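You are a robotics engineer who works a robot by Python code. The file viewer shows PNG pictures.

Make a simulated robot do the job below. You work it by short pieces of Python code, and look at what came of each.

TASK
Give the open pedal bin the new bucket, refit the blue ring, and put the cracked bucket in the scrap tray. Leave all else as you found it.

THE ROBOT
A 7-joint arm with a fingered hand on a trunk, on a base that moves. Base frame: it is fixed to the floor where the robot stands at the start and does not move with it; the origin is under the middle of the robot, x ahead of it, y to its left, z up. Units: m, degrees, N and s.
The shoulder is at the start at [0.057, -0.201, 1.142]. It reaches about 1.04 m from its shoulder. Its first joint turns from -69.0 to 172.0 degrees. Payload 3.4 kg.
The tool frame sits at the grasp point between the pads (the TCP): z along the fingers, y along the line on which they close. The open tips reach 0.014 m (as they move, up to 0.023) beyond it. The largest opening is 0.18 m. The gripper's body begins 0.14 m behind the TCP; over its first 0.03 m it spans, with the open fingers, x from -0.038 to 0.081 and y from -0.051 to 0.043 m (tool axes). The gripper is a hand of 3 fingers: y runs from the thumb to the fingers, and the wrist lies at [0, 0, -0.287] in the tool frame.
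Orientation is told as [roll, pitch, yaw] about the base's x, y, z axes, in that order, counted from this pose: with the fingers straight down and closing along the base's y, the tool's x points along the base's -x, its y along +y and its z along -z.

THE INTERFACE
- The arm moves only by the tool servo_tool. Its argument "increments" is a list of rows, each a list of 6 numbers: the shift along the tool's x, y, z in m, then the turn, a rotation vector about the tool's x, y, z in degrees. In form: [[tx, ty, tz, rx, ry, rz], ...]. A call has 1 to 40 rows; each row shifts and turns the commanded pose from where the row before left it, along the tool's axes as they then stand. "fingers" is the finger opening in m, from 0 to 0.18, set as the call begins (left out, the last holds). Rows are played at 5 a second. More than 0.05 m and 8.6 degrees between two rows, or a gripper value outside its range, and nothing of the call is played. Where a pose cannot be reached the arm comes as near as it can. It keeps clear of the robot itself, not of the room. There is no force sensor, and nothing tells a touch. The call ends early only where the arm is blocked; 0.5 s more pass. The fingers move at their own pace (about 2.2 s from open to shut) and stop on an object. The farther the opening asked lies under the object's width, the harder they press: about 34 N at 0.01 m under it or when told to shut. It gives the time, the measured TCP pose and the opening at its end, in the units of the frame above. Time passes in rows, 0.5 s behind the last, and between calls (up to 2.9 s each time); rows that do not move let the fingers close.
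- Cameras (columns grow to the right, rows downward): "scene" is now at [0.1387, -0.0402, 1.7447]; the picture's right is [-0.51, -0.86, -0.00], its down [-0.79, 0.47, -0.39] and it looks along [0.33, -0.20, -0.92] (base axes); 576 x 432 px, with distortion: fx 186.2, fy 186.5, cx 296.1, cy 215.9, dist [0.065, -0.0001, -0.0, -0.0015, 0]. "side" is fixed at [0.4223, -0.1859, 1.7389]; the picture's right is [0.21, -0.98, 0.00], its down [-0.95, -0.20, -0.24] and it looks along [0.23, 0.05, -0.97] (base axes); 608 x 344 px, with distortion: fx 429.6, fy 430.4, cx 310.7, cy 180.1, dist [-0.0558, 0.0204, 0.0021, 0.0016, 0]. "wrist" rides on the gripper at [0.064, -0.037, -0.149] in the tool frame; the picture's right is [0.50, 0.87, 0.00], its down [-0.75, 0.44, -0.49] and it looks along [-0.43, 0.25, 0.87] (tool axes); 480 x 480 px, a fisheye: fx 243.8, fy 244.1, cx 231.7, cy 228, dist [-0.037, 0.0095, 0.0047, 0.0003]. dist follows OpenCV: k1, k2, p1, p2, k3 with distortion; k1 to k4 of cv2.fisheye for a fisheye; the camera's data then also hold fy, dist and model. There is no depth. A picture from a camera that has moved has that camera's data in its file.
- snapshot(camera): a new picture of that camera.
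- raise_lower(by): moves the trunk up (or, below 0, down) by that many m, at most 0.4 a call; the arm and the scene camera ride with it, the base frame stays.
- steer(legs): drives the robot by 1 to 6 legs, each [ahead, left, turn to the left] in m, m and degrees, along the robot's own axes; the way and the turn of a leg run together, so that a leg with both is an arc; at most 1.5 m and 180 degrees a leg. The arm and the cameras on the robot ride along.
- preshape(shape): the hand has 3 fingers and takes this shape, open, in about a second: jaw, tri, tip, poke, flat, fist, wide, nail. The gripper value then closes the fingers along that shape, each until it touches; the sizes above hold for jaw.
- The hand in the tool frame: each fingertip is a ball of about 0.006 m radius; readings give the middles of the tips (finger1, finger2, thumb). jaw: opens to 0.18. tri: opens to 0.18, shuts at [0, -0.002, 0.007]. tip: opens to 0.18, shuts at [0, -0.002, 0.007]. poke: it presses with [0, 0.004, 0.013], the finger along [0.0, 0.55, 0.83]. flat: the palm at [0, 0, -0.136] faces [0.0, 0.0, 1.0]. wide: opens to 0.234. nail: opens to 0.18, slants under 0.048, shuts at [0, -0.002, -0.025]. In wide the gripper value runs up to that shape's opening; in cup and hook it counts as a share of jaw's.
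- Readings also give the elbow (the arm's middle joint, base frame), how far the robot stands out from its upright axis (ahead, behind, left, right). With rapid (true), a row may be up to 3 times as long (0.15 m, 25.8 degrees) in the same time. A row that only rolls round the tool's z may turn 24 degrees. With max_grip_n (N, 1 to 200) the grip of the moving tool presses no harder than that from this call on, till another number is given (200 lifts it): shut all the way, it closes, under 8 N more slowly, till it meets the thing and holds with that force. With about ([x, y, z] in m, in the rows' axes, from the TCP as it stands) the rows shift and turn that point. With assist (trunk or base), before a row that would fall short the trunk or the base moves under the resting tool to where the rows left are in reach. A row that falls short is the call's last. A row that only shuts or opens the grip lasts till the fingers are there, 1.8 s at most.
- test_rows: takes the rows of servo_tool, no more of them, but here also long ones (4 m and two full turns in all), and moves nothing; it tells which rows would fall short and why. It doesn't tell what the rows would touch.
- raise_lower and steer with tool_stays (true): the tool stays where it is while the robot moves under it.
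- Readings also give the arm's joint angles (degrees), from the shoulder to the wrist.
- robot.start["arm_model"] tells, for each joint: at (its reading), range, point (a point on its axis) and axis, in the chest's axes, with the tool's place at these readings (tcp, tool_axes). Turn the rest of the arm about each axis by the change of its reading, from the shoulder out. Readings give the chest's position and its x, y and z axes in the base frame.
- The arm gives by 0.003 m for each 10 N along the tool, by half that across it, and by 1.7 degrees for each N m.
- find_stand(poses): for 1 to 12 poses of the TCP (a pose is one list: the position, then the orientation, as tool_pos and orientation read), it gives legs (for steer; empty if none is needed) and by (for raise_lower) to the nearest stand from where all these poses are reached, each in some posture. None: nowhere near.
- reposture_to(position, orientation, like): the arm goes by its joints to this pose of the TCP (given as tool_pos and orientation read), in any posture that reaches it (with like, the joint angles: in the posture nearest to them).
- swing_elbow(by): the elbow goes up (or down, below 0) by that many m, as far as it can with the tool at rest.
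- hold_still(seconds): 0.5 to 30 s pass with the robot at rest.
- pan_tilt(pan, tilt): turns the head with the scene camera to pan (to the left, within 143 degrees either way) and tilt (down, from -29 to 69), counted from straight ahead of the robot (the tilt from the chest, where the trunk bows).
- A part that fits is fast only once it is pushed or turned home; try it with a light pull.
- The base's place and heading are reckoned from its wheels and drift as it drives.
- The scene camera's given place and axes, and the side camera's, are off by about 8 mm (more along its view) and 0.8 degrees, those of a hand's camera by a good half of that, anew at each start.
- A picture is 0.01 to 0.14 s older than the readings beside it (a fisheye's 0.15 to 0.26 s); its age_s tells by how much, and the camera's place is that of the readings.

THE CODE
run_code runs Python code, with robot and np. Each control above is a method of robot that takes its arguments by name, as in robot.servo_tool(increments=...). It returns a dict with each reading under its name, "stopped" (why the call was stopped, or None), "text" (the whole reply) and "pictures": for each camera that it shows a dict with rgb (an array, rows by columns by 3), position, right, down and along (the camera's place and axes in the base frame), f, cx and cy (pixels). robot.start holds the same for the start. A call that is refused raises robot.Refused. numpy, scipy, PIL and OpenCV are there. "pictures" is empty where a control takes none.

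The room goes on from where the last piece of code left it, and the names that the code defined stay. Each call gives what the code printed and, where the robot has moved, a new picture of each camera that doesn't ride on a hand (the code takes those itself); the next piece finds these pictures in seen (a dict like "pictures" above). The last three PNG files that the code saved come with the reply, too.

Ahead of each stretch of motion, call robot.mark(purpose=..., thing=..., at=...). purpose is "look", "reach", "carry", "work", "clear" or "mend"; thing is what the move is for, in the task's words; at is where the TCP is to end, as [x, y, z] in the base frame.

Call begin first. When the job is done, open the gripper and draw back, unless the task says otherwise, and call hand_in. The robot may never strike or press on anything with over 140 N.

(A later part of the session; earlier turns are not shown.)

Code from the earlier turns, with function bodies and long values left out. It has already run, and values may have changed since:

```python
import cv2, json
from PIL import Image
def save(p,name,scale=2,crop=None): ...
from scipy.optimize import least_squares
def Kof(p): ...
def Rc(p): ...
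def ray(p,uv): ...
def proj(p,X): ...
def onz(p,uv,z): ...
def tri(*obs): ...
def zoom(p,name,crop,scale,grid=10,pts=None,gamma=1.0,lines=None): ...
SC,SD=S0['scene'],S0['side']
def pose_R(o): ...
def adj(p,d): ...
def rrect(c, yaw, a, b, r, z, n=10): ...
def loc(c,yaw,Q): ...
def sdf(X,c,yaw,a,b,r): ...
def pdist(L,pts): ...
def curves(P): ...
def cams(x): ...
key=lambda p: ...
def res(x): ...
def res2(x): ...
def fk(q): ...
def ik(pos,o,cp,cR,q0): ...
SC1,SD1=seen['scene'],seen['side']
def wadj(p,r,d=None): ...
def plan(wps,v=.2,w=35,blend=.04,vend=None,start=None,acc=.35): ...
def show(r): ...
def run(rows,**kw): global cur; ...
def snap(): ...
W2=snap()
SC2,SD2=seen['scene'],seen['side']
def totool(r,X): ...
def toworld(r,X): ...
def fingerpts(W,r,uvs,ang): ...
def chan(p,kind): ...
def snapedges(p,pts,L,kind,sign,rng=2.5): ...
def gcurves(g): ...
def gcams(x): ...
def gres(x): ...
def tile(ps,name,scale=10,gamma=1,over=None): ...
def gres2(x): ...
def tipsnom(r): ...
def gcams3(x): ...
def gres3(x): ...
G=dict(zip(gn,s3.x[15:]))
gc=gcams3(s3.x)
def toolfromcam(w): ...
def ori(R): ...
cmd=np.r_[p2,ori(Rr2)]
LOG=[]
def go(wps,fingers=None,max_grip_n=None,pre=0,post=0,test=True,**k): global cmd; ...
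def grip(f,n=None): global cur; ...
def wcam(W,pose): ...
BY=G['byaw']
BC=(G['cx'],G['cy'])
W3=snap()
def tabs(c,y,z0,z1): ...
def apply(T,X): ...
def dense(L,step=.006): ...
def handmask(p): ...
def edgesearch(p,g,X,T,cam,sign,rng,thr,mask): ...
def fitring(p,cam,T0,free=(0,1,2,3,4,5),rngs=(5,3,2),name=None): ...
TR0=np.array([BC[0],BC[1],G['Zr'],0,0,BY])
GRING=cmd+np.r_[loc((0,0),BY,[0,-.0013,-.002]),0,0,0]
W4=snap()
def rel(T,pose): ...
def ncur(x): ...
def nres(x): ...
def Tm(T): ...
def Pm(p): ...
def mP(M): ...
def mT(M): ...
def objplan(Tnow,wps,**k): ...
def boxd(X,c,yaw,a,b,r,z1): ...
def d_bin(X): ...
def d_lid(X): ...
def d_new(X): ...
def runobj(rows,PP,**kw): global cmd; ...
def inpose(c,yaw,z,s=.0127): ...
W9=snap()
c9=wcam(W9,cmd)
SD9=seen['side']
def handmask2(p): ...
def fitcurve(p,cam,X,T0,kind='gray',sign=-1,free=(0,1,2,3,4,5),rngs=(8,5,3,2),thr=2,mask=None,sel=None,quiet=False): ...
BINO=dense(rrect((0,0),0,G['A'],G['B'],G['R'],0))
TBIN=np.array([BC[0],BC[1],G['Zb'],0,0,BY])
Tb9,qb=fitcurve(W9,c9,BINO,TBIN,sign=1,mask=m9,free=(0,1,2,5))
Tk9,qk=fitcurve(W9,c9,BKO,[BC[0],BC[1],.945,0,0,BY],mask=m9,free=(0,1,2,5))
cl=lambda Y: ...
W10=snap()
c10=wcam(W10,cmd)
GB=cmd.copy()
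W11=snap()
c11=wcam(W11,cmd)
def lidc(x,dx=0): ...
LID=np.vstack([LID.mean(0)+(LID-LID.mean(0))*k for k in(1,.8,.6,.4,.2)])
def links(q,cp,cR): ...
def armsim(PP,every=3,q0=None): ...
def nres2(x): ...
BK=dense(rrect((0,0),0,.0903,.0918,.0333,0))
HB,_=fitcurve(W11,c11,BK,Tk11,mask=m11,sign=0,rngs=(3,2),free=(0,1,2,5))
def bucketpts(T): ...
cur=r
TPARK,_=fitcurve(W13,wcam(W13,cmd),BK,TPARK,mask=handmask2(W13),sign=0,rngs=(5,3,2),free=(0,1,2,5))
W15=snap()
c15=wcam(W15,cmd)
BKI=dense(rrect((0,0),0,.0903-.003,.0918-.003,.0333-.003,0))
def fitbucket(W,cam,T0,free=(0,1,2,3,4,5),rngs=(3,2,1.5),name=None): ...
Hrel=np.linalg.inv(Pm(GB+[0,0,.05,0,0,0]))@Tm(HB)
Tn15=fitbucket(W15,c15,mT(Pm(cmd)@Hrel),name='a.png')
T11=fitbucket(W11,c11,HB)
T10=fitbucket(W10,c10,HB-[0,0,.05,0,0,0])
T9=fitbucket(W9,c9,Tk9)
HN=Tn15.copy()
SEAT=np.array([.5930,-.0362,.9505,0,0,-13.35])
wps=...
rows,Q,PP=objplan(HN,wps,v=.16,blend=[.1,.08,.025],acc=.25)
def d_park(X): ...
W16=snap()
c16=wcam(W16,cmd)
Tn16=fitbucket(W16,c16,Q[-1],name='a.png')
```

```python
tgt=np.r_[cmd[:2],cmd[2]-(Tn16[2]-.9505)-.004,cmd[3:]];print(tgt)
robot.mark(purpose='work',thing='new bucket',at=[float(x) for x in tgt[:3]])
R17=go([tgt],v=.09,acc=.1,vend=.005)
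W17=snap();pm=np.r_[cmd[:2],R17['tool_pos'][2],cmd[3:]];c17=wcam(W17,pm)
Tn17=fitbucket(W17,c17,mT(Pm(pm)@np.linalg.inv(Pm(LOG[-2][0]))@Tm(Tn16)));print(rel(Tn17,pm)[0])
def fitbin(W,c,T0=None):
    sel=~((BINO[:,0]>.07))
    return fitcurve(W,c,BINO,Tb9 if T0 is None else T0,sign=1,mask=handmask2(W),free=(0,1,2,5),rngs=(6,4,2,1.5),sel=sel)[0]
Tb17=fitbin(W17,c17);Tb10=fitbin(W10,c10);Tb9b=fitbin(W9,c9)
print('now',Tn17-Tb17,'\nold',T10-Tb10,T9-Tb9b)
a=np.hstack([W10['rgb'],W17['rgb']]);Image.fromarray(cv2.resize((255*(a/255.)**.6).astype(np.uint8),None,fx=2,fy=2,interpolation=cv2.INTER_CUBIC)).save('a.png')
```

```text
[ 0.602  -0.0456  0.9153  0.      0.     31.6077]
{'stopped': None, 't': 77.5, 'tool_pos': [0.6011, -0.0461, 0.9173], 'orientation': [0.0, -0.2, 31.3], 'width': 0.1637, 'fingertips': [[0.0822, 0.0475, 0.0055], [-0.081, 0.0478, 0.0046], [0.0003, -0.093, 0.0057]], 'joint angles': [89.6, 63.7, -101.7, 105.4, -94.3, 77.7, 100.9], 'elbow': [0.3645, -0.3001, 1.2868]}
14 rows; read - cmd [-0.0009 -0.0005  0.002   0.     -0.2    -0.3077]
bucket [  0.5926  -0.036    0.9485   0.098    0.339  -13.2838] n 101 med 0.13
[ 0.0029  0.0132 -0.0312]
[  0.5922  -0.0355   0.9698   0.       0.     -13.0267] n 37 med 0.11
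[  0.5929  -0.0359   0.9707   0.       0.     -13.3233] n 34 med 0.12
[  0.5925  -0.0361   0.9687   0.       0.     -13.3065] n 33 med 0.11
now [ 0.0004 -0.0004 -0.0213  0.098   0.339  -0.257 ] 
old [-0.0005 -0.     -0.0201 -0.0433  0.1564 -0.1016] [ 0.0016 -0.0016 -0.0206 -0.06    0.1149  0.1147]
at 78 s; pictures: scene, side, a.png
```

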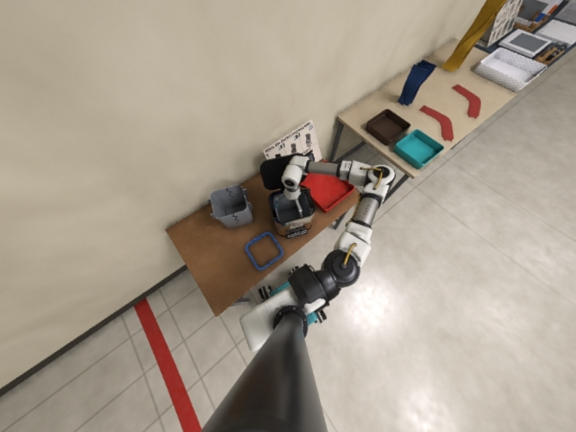

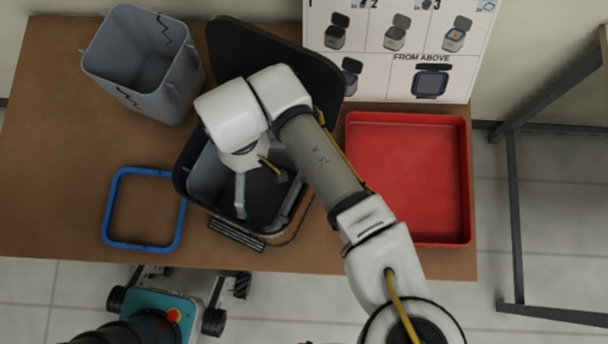

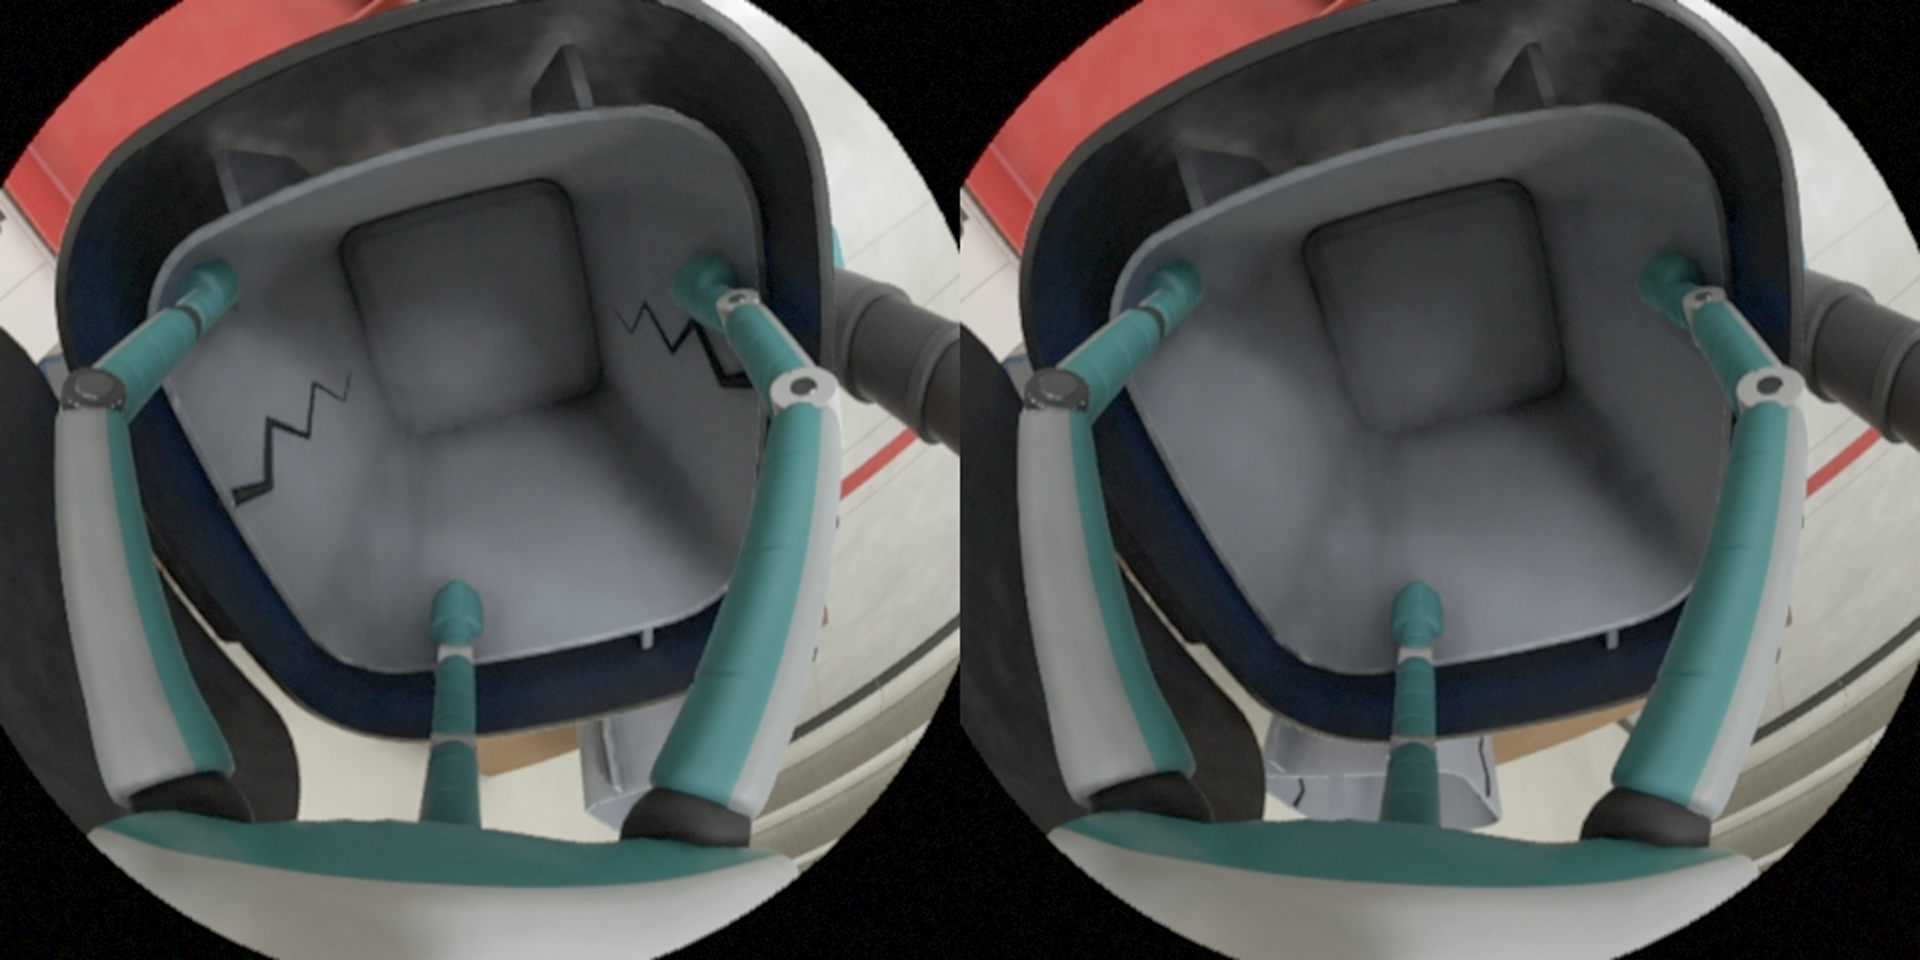

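```python
Z17=cmd.copy()
R18=go([Z17-[0,0,.005,0,0,0]],v=.015,post=1,test=False)
W18=snap();c=wcam(W18,pm);Tn18=fitbucket(W18,c,Tn17);Tb18=fitbin(W18,c,Tb17);print('pressed',Tn18-Tb18)
R19=go([Z17+[0,0,.0065,0,0,0]],v=.015,post=1,test=False)
W19=snap();c=wcam(W19,pm);Tn19=fitbucket(W19,c,Tn17);Tb19=fitbin(W19,c,Tb17);print('pulled',Tn19-Tb19)
```

```text
{'stopped': None, 't': 80.7, 'tool_pos': [0.6012, -0.0462, 0.9172], 'orientation': [0.1, -0.2, 31.5], 'width': 0.1636, 'fingertips': [[0.0822, 0.0475, 0.0055], [-0.081, 0.0478, 0.0046], [0.0003, -0.093, 0.0057]], 'joint angles': [89.4, 63.7, -101.6, 105.1, -94.3, 77.7, 100.6], 'elbow': [0.3657, -0.2976, 1.2853]}
3 rows; read - cmd [-0.0008 -0.0006  0.0069  0.1    -0.2    -0.1077]
bucket [  0.5925  -0.0358   0.9486   0.0913   0.3195 -13.369 ] n 99 med 0.12
[  0.5923  -0.0353   0.9699   0.       0.     -13.1205] n 38 med 0.1
pressed [ 0.0002 -0.0005 -0.0214  0.0913  0.3195 -0.2485]
{'stopped': None, 't': 82.9, 'tool_pos': [0.6006, -0.0471, 0.9209], 'orientation': [0.2, -0.1, 31.5], 'width': 0.1639, 'fingertips': [[0.0822, 0.0483, 0.0053], [-0.081, 0.0478, 0.0046], [-0.0003, -0.0921, 0.0061]], 'joint angles': [89.6, 63.8, -101.3, 105.4, -94.1, 78.2, 100.7], 'elbow': [0.3643, -0.299, 1.2844]}
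5 rows; read - cmd [-0.0014 -0.0015 -0.0009  0.2    -0.1    -0.1077]
bucket [  0.5926  -0.0356   0.9485   0.1225   0.3379 -13.4368] n 102 med 0.11
[  0.5918  -0.035    0.9673   0.       0.     -13.1793] n 35 med 0.1
pulled [ 0.0009 -0.0006 -0.0188  0.1225  0.3379 -0.2576]
at 83 s; pictures: scene, side
```

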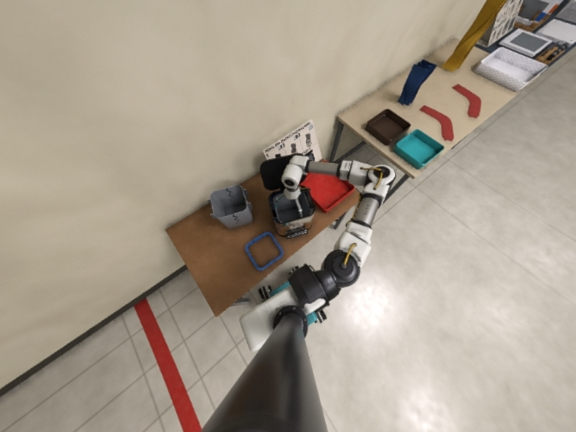

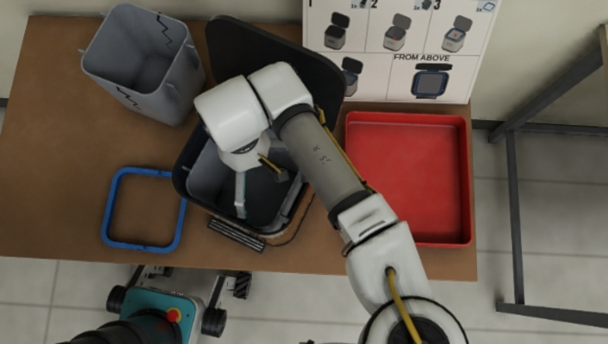

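```python
P3=LOG[0][0]
for nm,W,pose in(('W2',W2,None),('W3',W3,P3),('W4',W4,GRING)):
    c=gc['W2'] if pose is None else wcam(W,pose)
    Tr=fitring(W,c,TR0,free=(0,1,2,5));Tb=fitcurve(W,c,BINO,TBIN,sign=1,mask=handmask2(W),free=(0,1,2,5),rngs=(6,4,2,1.5),sel=~(BINO[:,0]>.07),quiet=True)[0]
    print(nm,'ring - bin',Tr-Tb)
def spot(p,uv,r=4):
    g=chan(p,'gray');u,v=uv;w=g[v-r:v+r+1,u-r:u+r+1];w=np.maximum(w-np.percentile(w,60),0)**2;yy,xx=np.mgrid[v-r:v+r+1,u-r:u+r+1]
    return np.round([(w*xx).sum()/w.sum(),(w*yy).sum()/w.sum()],2)
for nm,p in(('start',SD),('SD1',SD1),('SD2',SD2),('SD9',SD9),('now',seen['side'])): print(nm,spot(p,(184,167),3))
ims=[(255*(p['rgb'][140:215,165:225]/255.)**.55).astype(np.uint8) for p in(SD,SD9,seen['side'])]
Image.fromarray(cv2.resize(np.hstack(ims),None,fx=10,fy=10,interpolation=cv2.INTER_CUBIC)).save('a.png')
a=np.hstack([W9['rgb'][:200,20:420],W10['rgb'][:200,20:420]]);b=np.hstack([W18['rgb'][:200,20:420],W19['rgb'][:200,20:420]])
Image.fromarray(cv2.resize((255*(np.vstack([a,b])/255.)**.6).astype(np.uint8),None,fx=2.4,fy=2.4,interpolation=cv2.INTER_CUBIC)).save('b.png')
```

```text
ring [  0.5937  -0.0345   0.9508   0.       0.     -13.3245] n 151 med 0.21
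W2 ring - bin [-0.0001  0.0001 -0.0203  0.      0.     -0.0045]
ring [  0.5934  -0.0355   0.9484   0.       0.     -13.1451] n 154 med 0.21
W3 ring - bin [ 0.0002 -0.0009 -0.0187  0.      0.      0.1133]
ring [  0.5925  -0.0364   0.9505   0.       0.     -12.9159] n 141 med 0.22
W4 ring - bin [-0.0003 -0.0016 -0.0179  0.      0.      0.3472]
start [184.96 168.06]
SD1 [184.99 168.05]
SD2 [185.12 168.08]
SD9 [185.13 168.15]
now [184.11 167.51]
at 83 s; pictures: a.png, b.png
```

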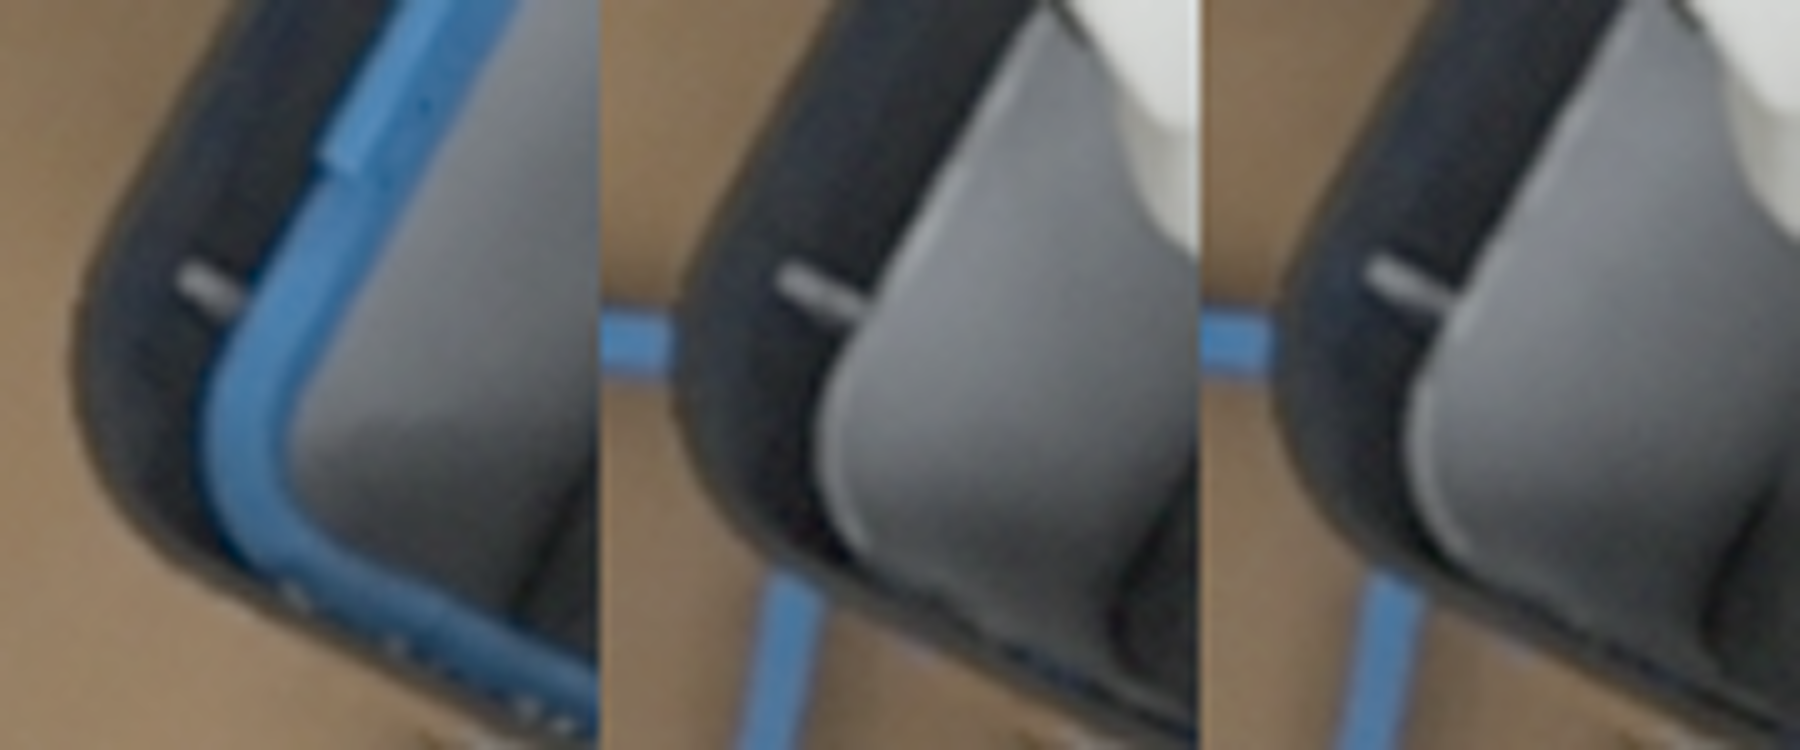

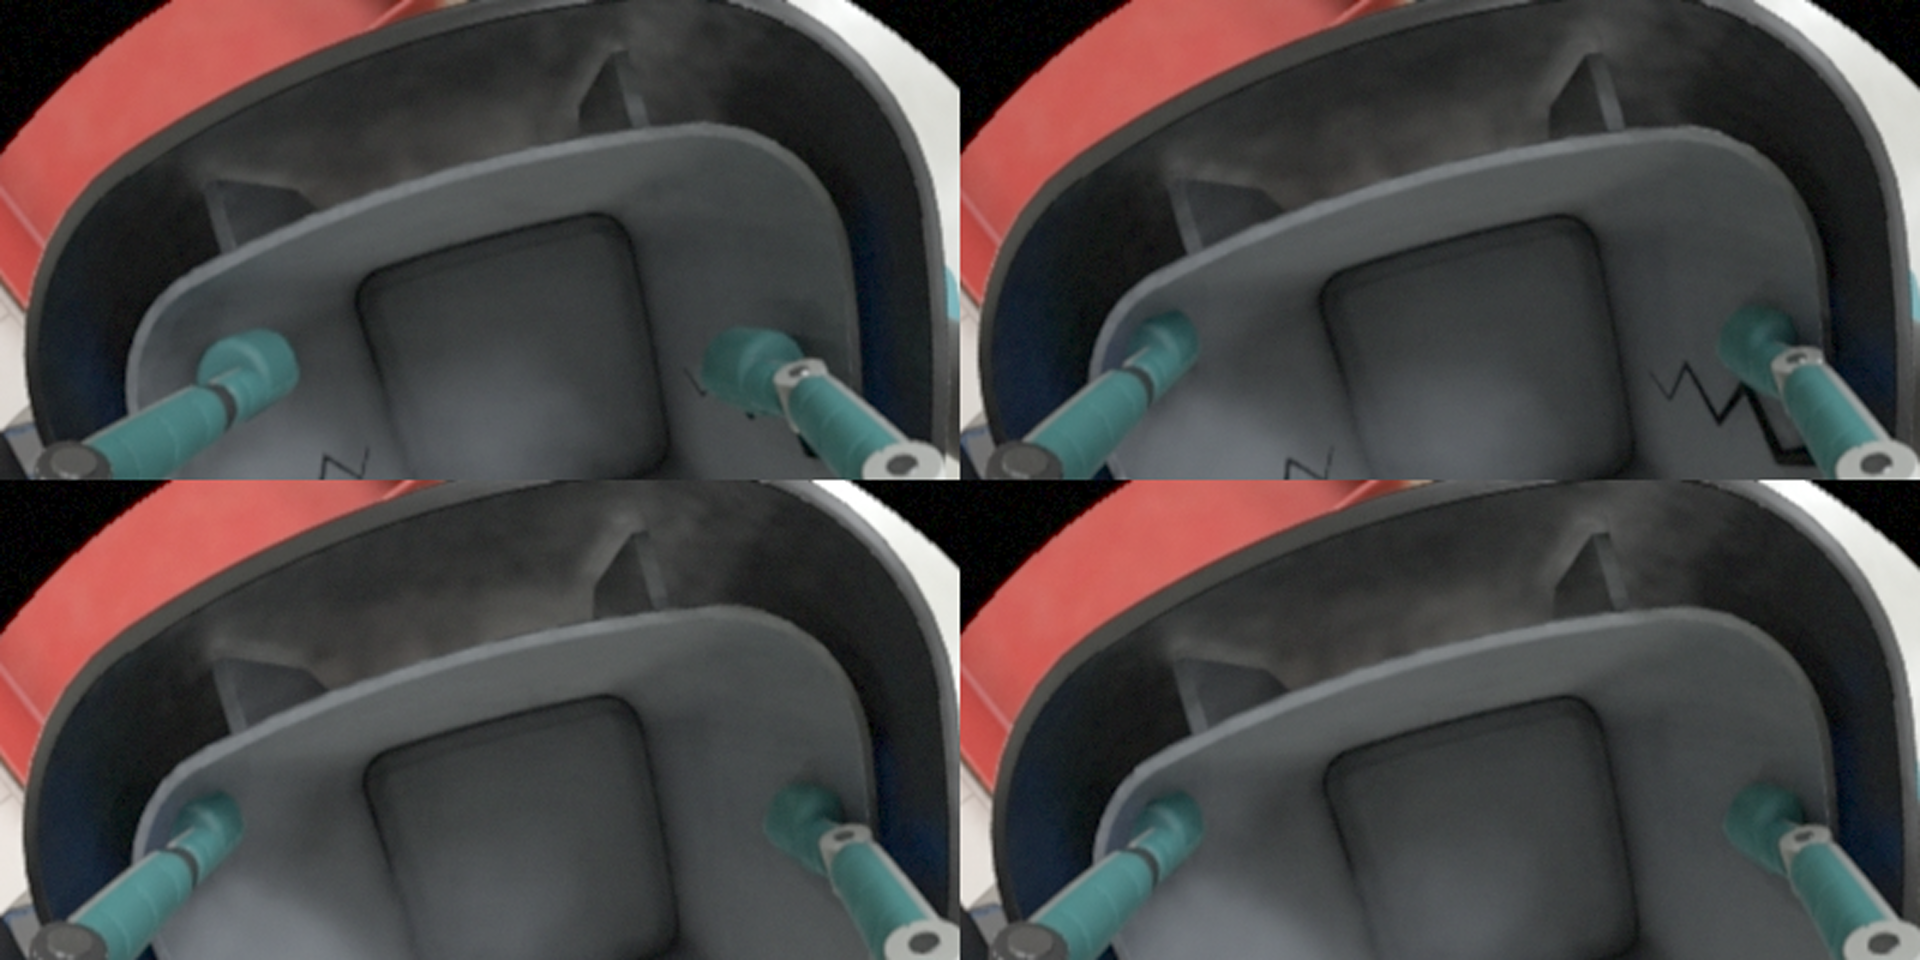

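```python
S=Z17+[.0012,-.001,0,0,0,0]
go([np.r_[S[:2],.945,S[3:]]],v=.05,test=False)
R20=go([np.r_[S[:2],.909,S[3:]]],v=.04,acc=.1,post=1,test=False)
pm=np.r_[S[:2],.9173,S[3:]]
W20=snap();c=wcam(W20,pm);Tn20=fitbucket(W20,c,Tn17+[.0012,-.001,0,0,0,0]);Tb20=fitbin(W20,c,Tb17);print('pressed',Tn20-Tb20)
R21=go([np.r_[S[:2],.9204,S[3:]]],v=.02,post=1,test=False)
W21=snap();c=wcam(W21,pm);Tn21=fitbucket(W21,c,Tn20);Tb21=fitbin(W21,c,Tb17);print('pulled',Tn21-Tb21)
```

```text
{'stopped': None, 't': 86.5, 'tool_pos': [0.6039, -0.0469, 0.9438], 'orientation': [0.3, -0.1, 31.5], 'width': 0.1638, 'fingertips': [[0.0824, 0.0462, 0.0057], [-0.081, 0.0478, 0.0046], [0.0001, -0.0927, 0.0064]], 'joint angles': [91.4, 64.4, -99.8, 105.8, -92.5, 80.9, 100.3], 'elbow': [0.3608, -0.3034, 1.291]}
3 rows; read - cmd [ 0.0007 -0.0003 -0.0012  0.3    -0.1    -0.1077]
{'stopped': None, 't': 88.2, 'tool_pos': [0.602, -0.0453, 0.9171], 'orientation': [0.0, -0.2, 31.3], 'width': 0.1637, 'fingertips': [[0.0825, 0.048, 0.0035], [-0.081, 0.0478, 0.0046], [0.0001, -0.0927, 0.0064]], 'joint angles': [90.1, 63.5, -102.4, 104.9, -94.0, 77.4, 100.6], 'elbow': [0.3663, -0.2972, 1.2853]}
7 rows; read - cmd [-0.0012  0.0013  0.0081  0.     -0.2    -0.3077]
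bucket [  0.5936  -0.0369   0.9486   0.0528   0.4494 -13.2478] n 102 med 0.12
[  0.5926  -0.036    0.97     0.       0.     -12.9678] n 39 med 0.11
pressed [ 0.0011 -0.0009 -0.0214  0.0528  0.4494 -0.28  ]
{'stopped': None, 't': 90.1, 'tool_pos': [0.6027, -0.0471, 0.9183], 'orientation': [0.2, -0.1, 31.4], 'width': 0.164, 'fingertips': [[0.0818, 0.0477, 0.0047], [-0.0814, 0.0467, 0.0053], [0.0001, -0.0923, 0.0067]], 'joint angles': [90.2, 63.8, -102.2, 105.4, -94.0, 77.8, 100.7], 'elbow': [0.3638, -0.2989, 1.2862]}
4 rows; read - cmd [-0.0005 -0.0005 -0.0021  0.2    -0.1    -0.2077]
bucket [  0.594   -0.0363   0.9485   0.1588   0.4897 -13.5264] n 102 med 0.11
[  0.5933  -0.0355   0.9691   0.       0.     -13.234 ] n 37 med 0.1
pulled [ 0.0008 -0.0008 -0.0206  0.1588  0.4897 -0.2923]
at 91 s; pictures: scene, side
```

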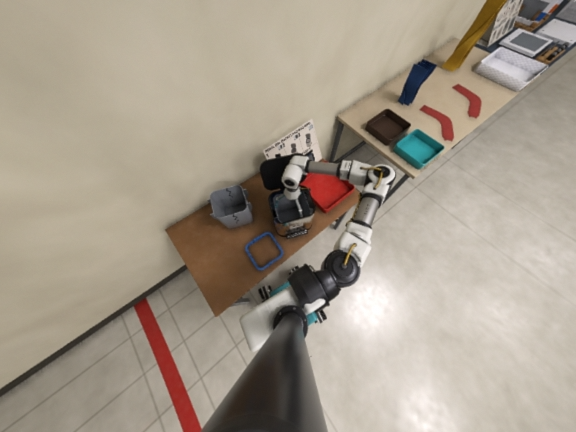

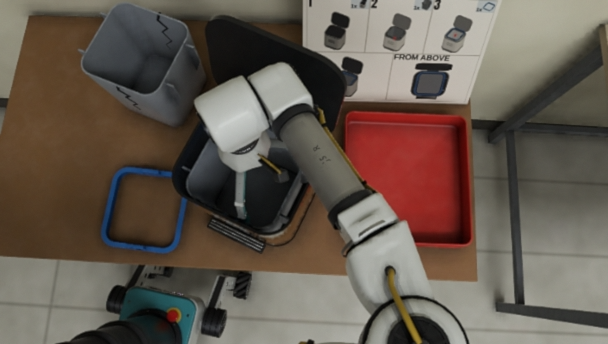

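```python
robot.mark(purpose='work',thing='new bucket',at=[float(S[0]),float(S[1]),0.917])
R22=go([np.r_[S[:2],.9145,S[3:]]],v=.02,test=False)
TRT=np.array([.496,.217,.7365,0,0,95.4])
def inpose2(T,dz,turn,s=.0123):
    y=T[5]+turn;return np.r_[loc(T[:2],y,[0,-s,T[2]+dz]),0,0,y]
GR=inpose2(TRT,0,45);print(GR)
wps=[np.r_[cmd[:2],1.03,cmd[3:]],[.505,.2,1.02,0,0,115],np.r_[GR[:2],.88,GR[3:]],np.r_[GR[:2],.775,GR[3:]]]
rows,Q=plan(wps,start=list(cmd),v=.17,w=40,blend=[.04,.06,.05]);print(len(rows),robot.test_rows(increments=rows)['text'])
qq=armsim(np.vstack([Q,GR]),4)
X,pts=links(qq,np.array(cur['chest position']),np.array(cur['chest axes']).T);print(np.round(boxd(X,BC,BY,G['A'],G['B'],G['R'],G['Zb']),3))
for q in Q[::2]:
    t=np.array([[.064,.037,.013],[-.064,.037,.013],[0,-.074,.013],[.081,-.047,-.14]])@pose_R(q[3:]).T+q[:3];print(q[[0,1,2,5]],np.round(boxd(t,BC,BY,G['A'],G['B'],G['R'],G['Zb']),3),round(d_park(t),3))
```

```text
{'stopped': None, 't': 91.8, 'tool_pos': [0.6001, -0.0452, 0.9169], 'orientation': [0.0, -0.2, 31.3], 'width': 0.1641, 'fingertips': [[0.0818, 0.0477, 0.0047], [-0.0811, 0.0478, 0.0054], [0.0001, -0.0923, 0.0067]], 'joint angles': [90.1, 63.8, -102.2, 105.5, -94.1, 77.6, 100.9], 'elbow': [0.3638, -0.2989, 1.2862]}
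2 rows; read - cmd [-0.0031  0.0014  0.0024  0.     -0.2    -0.3077]
[  0.5038   0.2265   0.7365   0.       0.     140.4   ]
27 every row is in reach
fingertips at the last pose, as now bent (base frame): [[0.537, 0.138, 0.771], [0.411, 0.243, 0.771], [0.563, 0.298, 0.77]]
0 [ 0.6032 -0.0466  0.9145] [  90.   63. -102.  104.  -94.   77.   99.] [ 0.36 -0.3   1.28] lid 0.093 at 19
4 [ 0.6017 -0.043   1.0155] [ 98.  65. -98. 106. -87.  88.  98.] [ 0.36 -0.3   1.32] lid 0.139 at 29
8 [0.5729 0.0295 1.0269] [ 99.  58. -97. 113. -86.  88.  87.] [ 0.39 -0.28  1.32] lid 0.184 at 29
12 [0.5431 0.1043 1.0239] [ 98.  49. -96. 117. -86.  87.  75.] [ 0.44 -0.24  1.33] lid 0.221 at 19
16 [0.5136 0.1787 1.019 ] [ 97.  37. -95. 118. -86.  86.  62.] [ 0.49 -0.18  1.33] lid 0.248 at 8
20 [0.5043 0.2157 0.9372] [  90.   30. -100.  115.  -95.   81.   46.] [ 0.51 -0.14  1.28] lid 0.210 at 5
24 [0.5038 0.2265 0.8179] [  80.   26. -107.  108. -106.   73.   36.] [ 0.52 -0.11  1.22] lid 0.185 at 3
28 [0.5038 0.2265 0.7365] [  73.   24. -111.  100. -112.   67.   34.] [ 0.51 -0.1   1.17] lid 0.182 at 13
[0.204 0.2   0.196 0.193 0.193 0.183 0.174 0.165 0.155 0.146 0.137 0.127
 0.118 0.109 0.1   0.097 0.1   0.107 0.119 0.134 0.134 0.137 0.142 0.149
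 0.149 0.141 0.139 0.139 0.139 0.139]
[ 0.6032 -0.0466  0.9145 31.6077] [-0.042 -0.06  -0.037  0.083] 0.162
[ 0.6032 -0.0466  0.9498 31.6077] [-0.034 -0.034 -0.034  0.119] 0.162
[ 0.6017 -0.043   1.0155 32.8473] [0.031 0.031 0.031 0.184] 0.173
[ 0.5878 -0.0079  1.0284 44.6944] [0.044 0.044 0.044 0.197] 0.164
[ 0.5729  0.0295  1.0269 57.3484] [0.043 0.044 0.043 0.196] 0.163
[ 0.558   0.0669  1.0254 70.0024] [0.041 0.061 0.041 0.194] 0.166
[ 0.5431  0.1043  1.0239 82.6564] [0.041 0.093 0.041 0.193] 0.137
[ 0.5282  0.1418  1.0224 95.3105] [0.043 0.129 0.07  0.191] 0.125
[  0.5136   0.1787   1.019  108.0196] [0.051 0.162 0.112 0.189] 0.136
[  0.5052   0.2047   0.9888 120.2729] [0.051 0.179 0.146 0.171] 0.143
[  0.5043   0.2157   0.9372 130.0287] [0.056 0.182 0.167 0.14 ] 0.149
[  0.5039   0.2243   0.881  138.3138] [0.063 0.182 0.183 0.123] 0.135
[  0.5038   0.2265   0.8179 140.4   ] [0.065 0.182 0.187 0.118] 0.107
[  0.5038   0.2265   0.7811 140.4   ] [0.065 0.182 0.187 0.118] 0.105
at 92 s; pictures: scene, side
```

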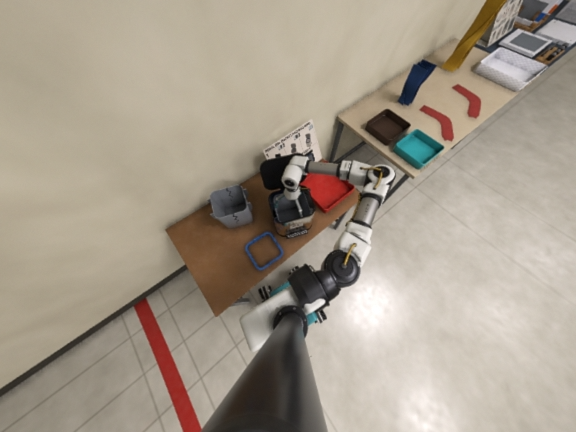

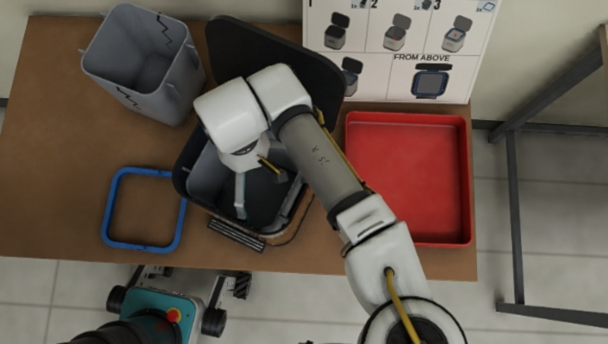

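```python
robot.mark(purpose='clear',thing='new bucket',at=[float(cmd[0]),float(cmd[1]),1.03])
cur=robot.servo_tool(increments=[[0.]*6]*3,fingers=.13);show(cur)
W23=snap();P23=cmd.copy();c=wcam(W23,cmd);Tn23=fitbucket(W23,c,Tn20);Tb23=fitbin(W23,c,Tb17);print('released',Tn23-Tb23)
if cur['width']<.145:
    robot.mark(purpose='reach',thing='blue ring',at=[float(x) for x in GR[:3]])
    R24=go(wps,v=.17,w=40,blend=[.04,.06,.05])
    W24=snap();c24=wcam(W24,cmd);T24=fitring(W24,c24,TRT,rngs=(10,6,3,2),free=(0,1,2,5),name='a.png');fitring(W24,c24,T24)
```

```text
{'stopped': None, 't': 93.9, 'tool_pos': [0.6014, -0.0458, 0.9137], 'orientation': [0.2, -0.1, 31.5], 'width': 0.1284, 'fingertips': [[0.0621, 0.0357, 0.007], [-0.0621, 0.0359, 0.0072], [-0.0007, -0.0713, 0.0072]], 'joint angles': [89.8, 63.7, -102.3, 105.3, -94.1, 77.4, 100.7], 'elbow': [0.364, -0.2975, 1.283]}
bucket [  0.5935  -0.0363   0.9489  -0.0226   0.3931 -13.3709] n 108 med 0.26
[  0.5932  -0.0361   0.9702   0.       0.     -13.1258] n 37 med 0.11
released [ 0.0003 -0.0002 -0.0213 -0.0226  0.3931 -0.2451]
{'stopped': None, 't': 100.0, 'tool_pos': [0.5041, 0.2281, 0.777], 'orientation': [0.1, -0.1, 140.0], 'width': 0.1287, 'fingertips': [[0.0621, 0.0357, 0.007], [-0.0621, 0.0359, 0.0072], [-0.0007, -0.0713, 0.0072]], 'joint angles': [77.0, 24.7, -109.3, 105.1, -109.9, 70.0, 36.3], 'elbow': [0.5152, -0.103, 1.1995]}
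27 rows; read - cmd [ 0.0003  0.0016  0.002   0.1    -0.1    -0.4   ]
ring [ 0.4962  0.2169  0.7362  0.      0.     95.6901] n 146 med 0.2
ring [ 0.4963  0.2171  0.7361  0.2018  0.2337 95.6976] n 147 med 0.19
at 100 s; pictures: scene, side, a.png
```

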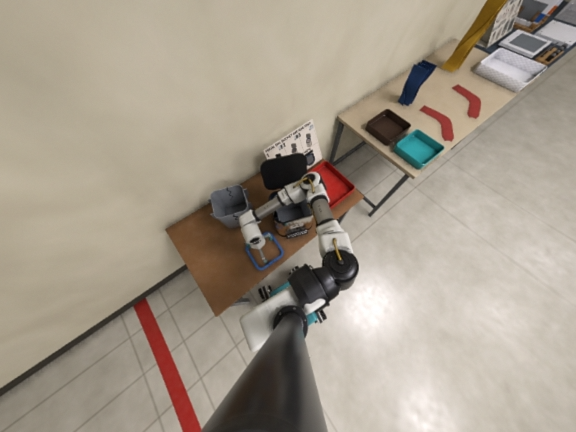

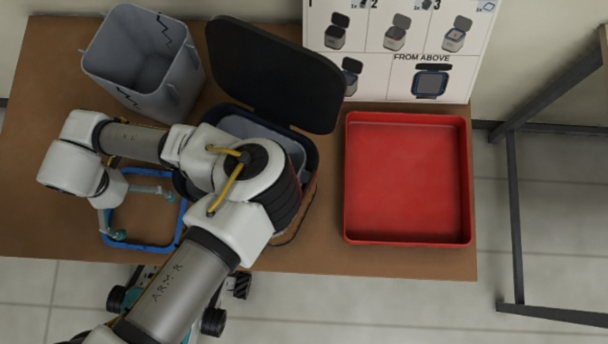

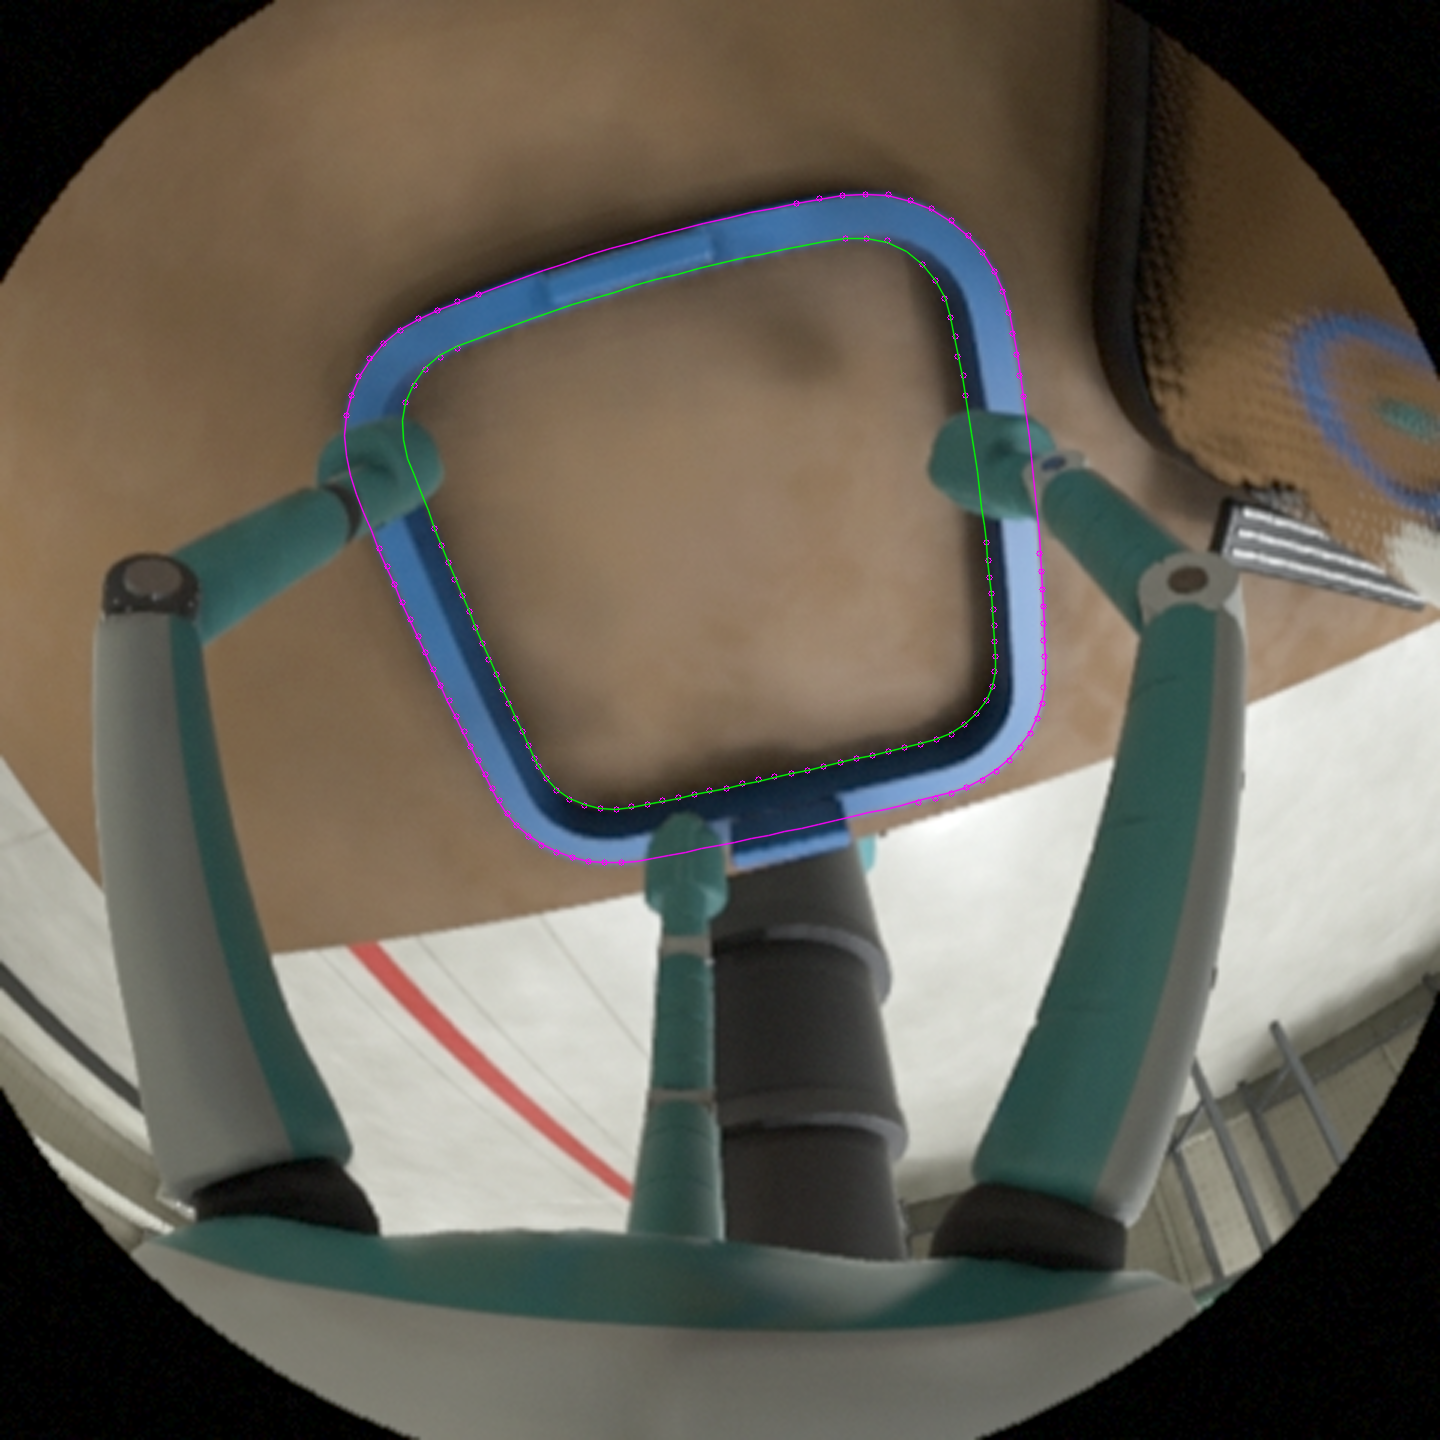

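```python
y=T24[5]+45;Rt=pose_R([0,0,y]);GR=np.r_[(T24[:3]-Rt@[.002,.0125,0])[:2],.7365,0,0,y];print(GR)
R25=go([GR],v=.06)
W25=snap();T25=fitring(W25,wcam(W25,cmd),T24,rngs=(6,3,2));print(rel(T25,cmd)[0])
if abs(rel(T25,cmd)[0][2]+.001)<.003:
    R26=grip(.19)
    W26=snap();T26=fitring(W26,wcam(W26,cmd),T25,rngs=(6,3,2),name='a.png');print(rel(T26,cmd)[0])
```

```text
[  0.5025   0.2278   0.7365   0.       0.     140.6901]
{'stopped': None, 't': 101.2, 'tool_pos': [0.5039, 0.2287, 0.7386], 'orientation': [0.1, -0.2, 140.4], 'width': 0.1287, 'fingertips': [[0.0621, 0.0357, 0.007], [-0.0621, 0.0359, 0.0072], [-0.0007, -0.0713, 0.0072]], 'joint angles': [73.5, 23.5, -110.6, 101.3, -112.7, 67.5, 35.0], 'elbow': [0.5117, -0.0903, 1.1772]}
4 rows; read - cmd [ 0.0014  0.0009  0.0021  0.1    -0.2    -0.2901]
ring [ 0.4959  0.217   0.7342 -0.1567  0.1234 95.5245] n 162 med 0.2
[0.0017 0.0126 0.0023]
at 101 s; pictures: scene, side
```

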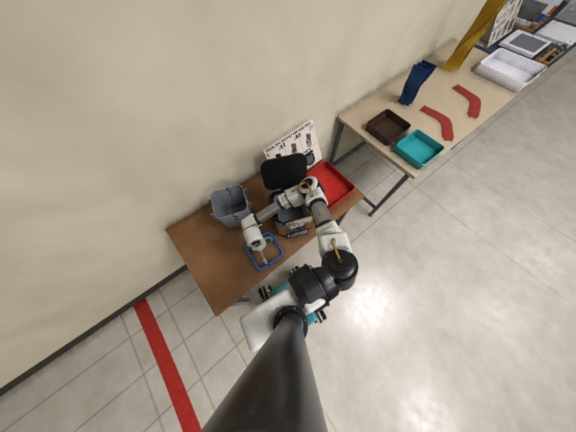

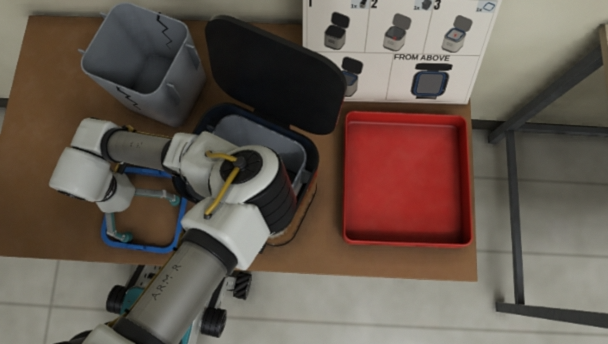

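```python
W25=snap();T25=fitring(W25,wcam(W25,cmd),T25,rngs=(6,3,2));print(rel(T25,cmd)[0])
```

```text
ring [ 0.4959  0.217   0.7342 -0.1521  0.0941 95.5211] n 162 med 0.2
[0.0017 0.0126 0.0023]
at 101 s; pictures: none, as the robot has not moved
```

```python
R26=go([cmd-[0,0,.0015,0,0,0]],v=.02,fingers=.19,post=5,test=False)
W26=snap();T26=fitring(W26,wcam(W26,cmd),T25,rngs=(6,3,2),name='a.png');print(rel(T26,cmd)[0])
```

```text
{'stopped': None, 't': 103.0, 'tool_pos': [0.504, 0.2306, 0.7369], 'orientation': [0.0, 0.0, 140.4], 'width': 0.1741, 'fingertips': [[0.0764, 0.0421, 0.0096], [-0.0772, 0.0415, 0.0088], [-0.0004, -0.0888, 0.0088]], 'joint angles': [73.4, 23.4, -110.6, 101.1, -112.8, 67.5, 35.0], 'elbow': [0.5105, -0.0924, 1.1741]}
6 rows; read - cmd [ 0.0015  0.0028  0.0019  0.      0.     -0.2901]
ring [ 0.4957  0.2179  0.736   0.047   0.0675 95.6502] n 152 med 0.2
[ 0.001  0.012 -0.001]
at 104 s; pictures: scene, side, a.png
```

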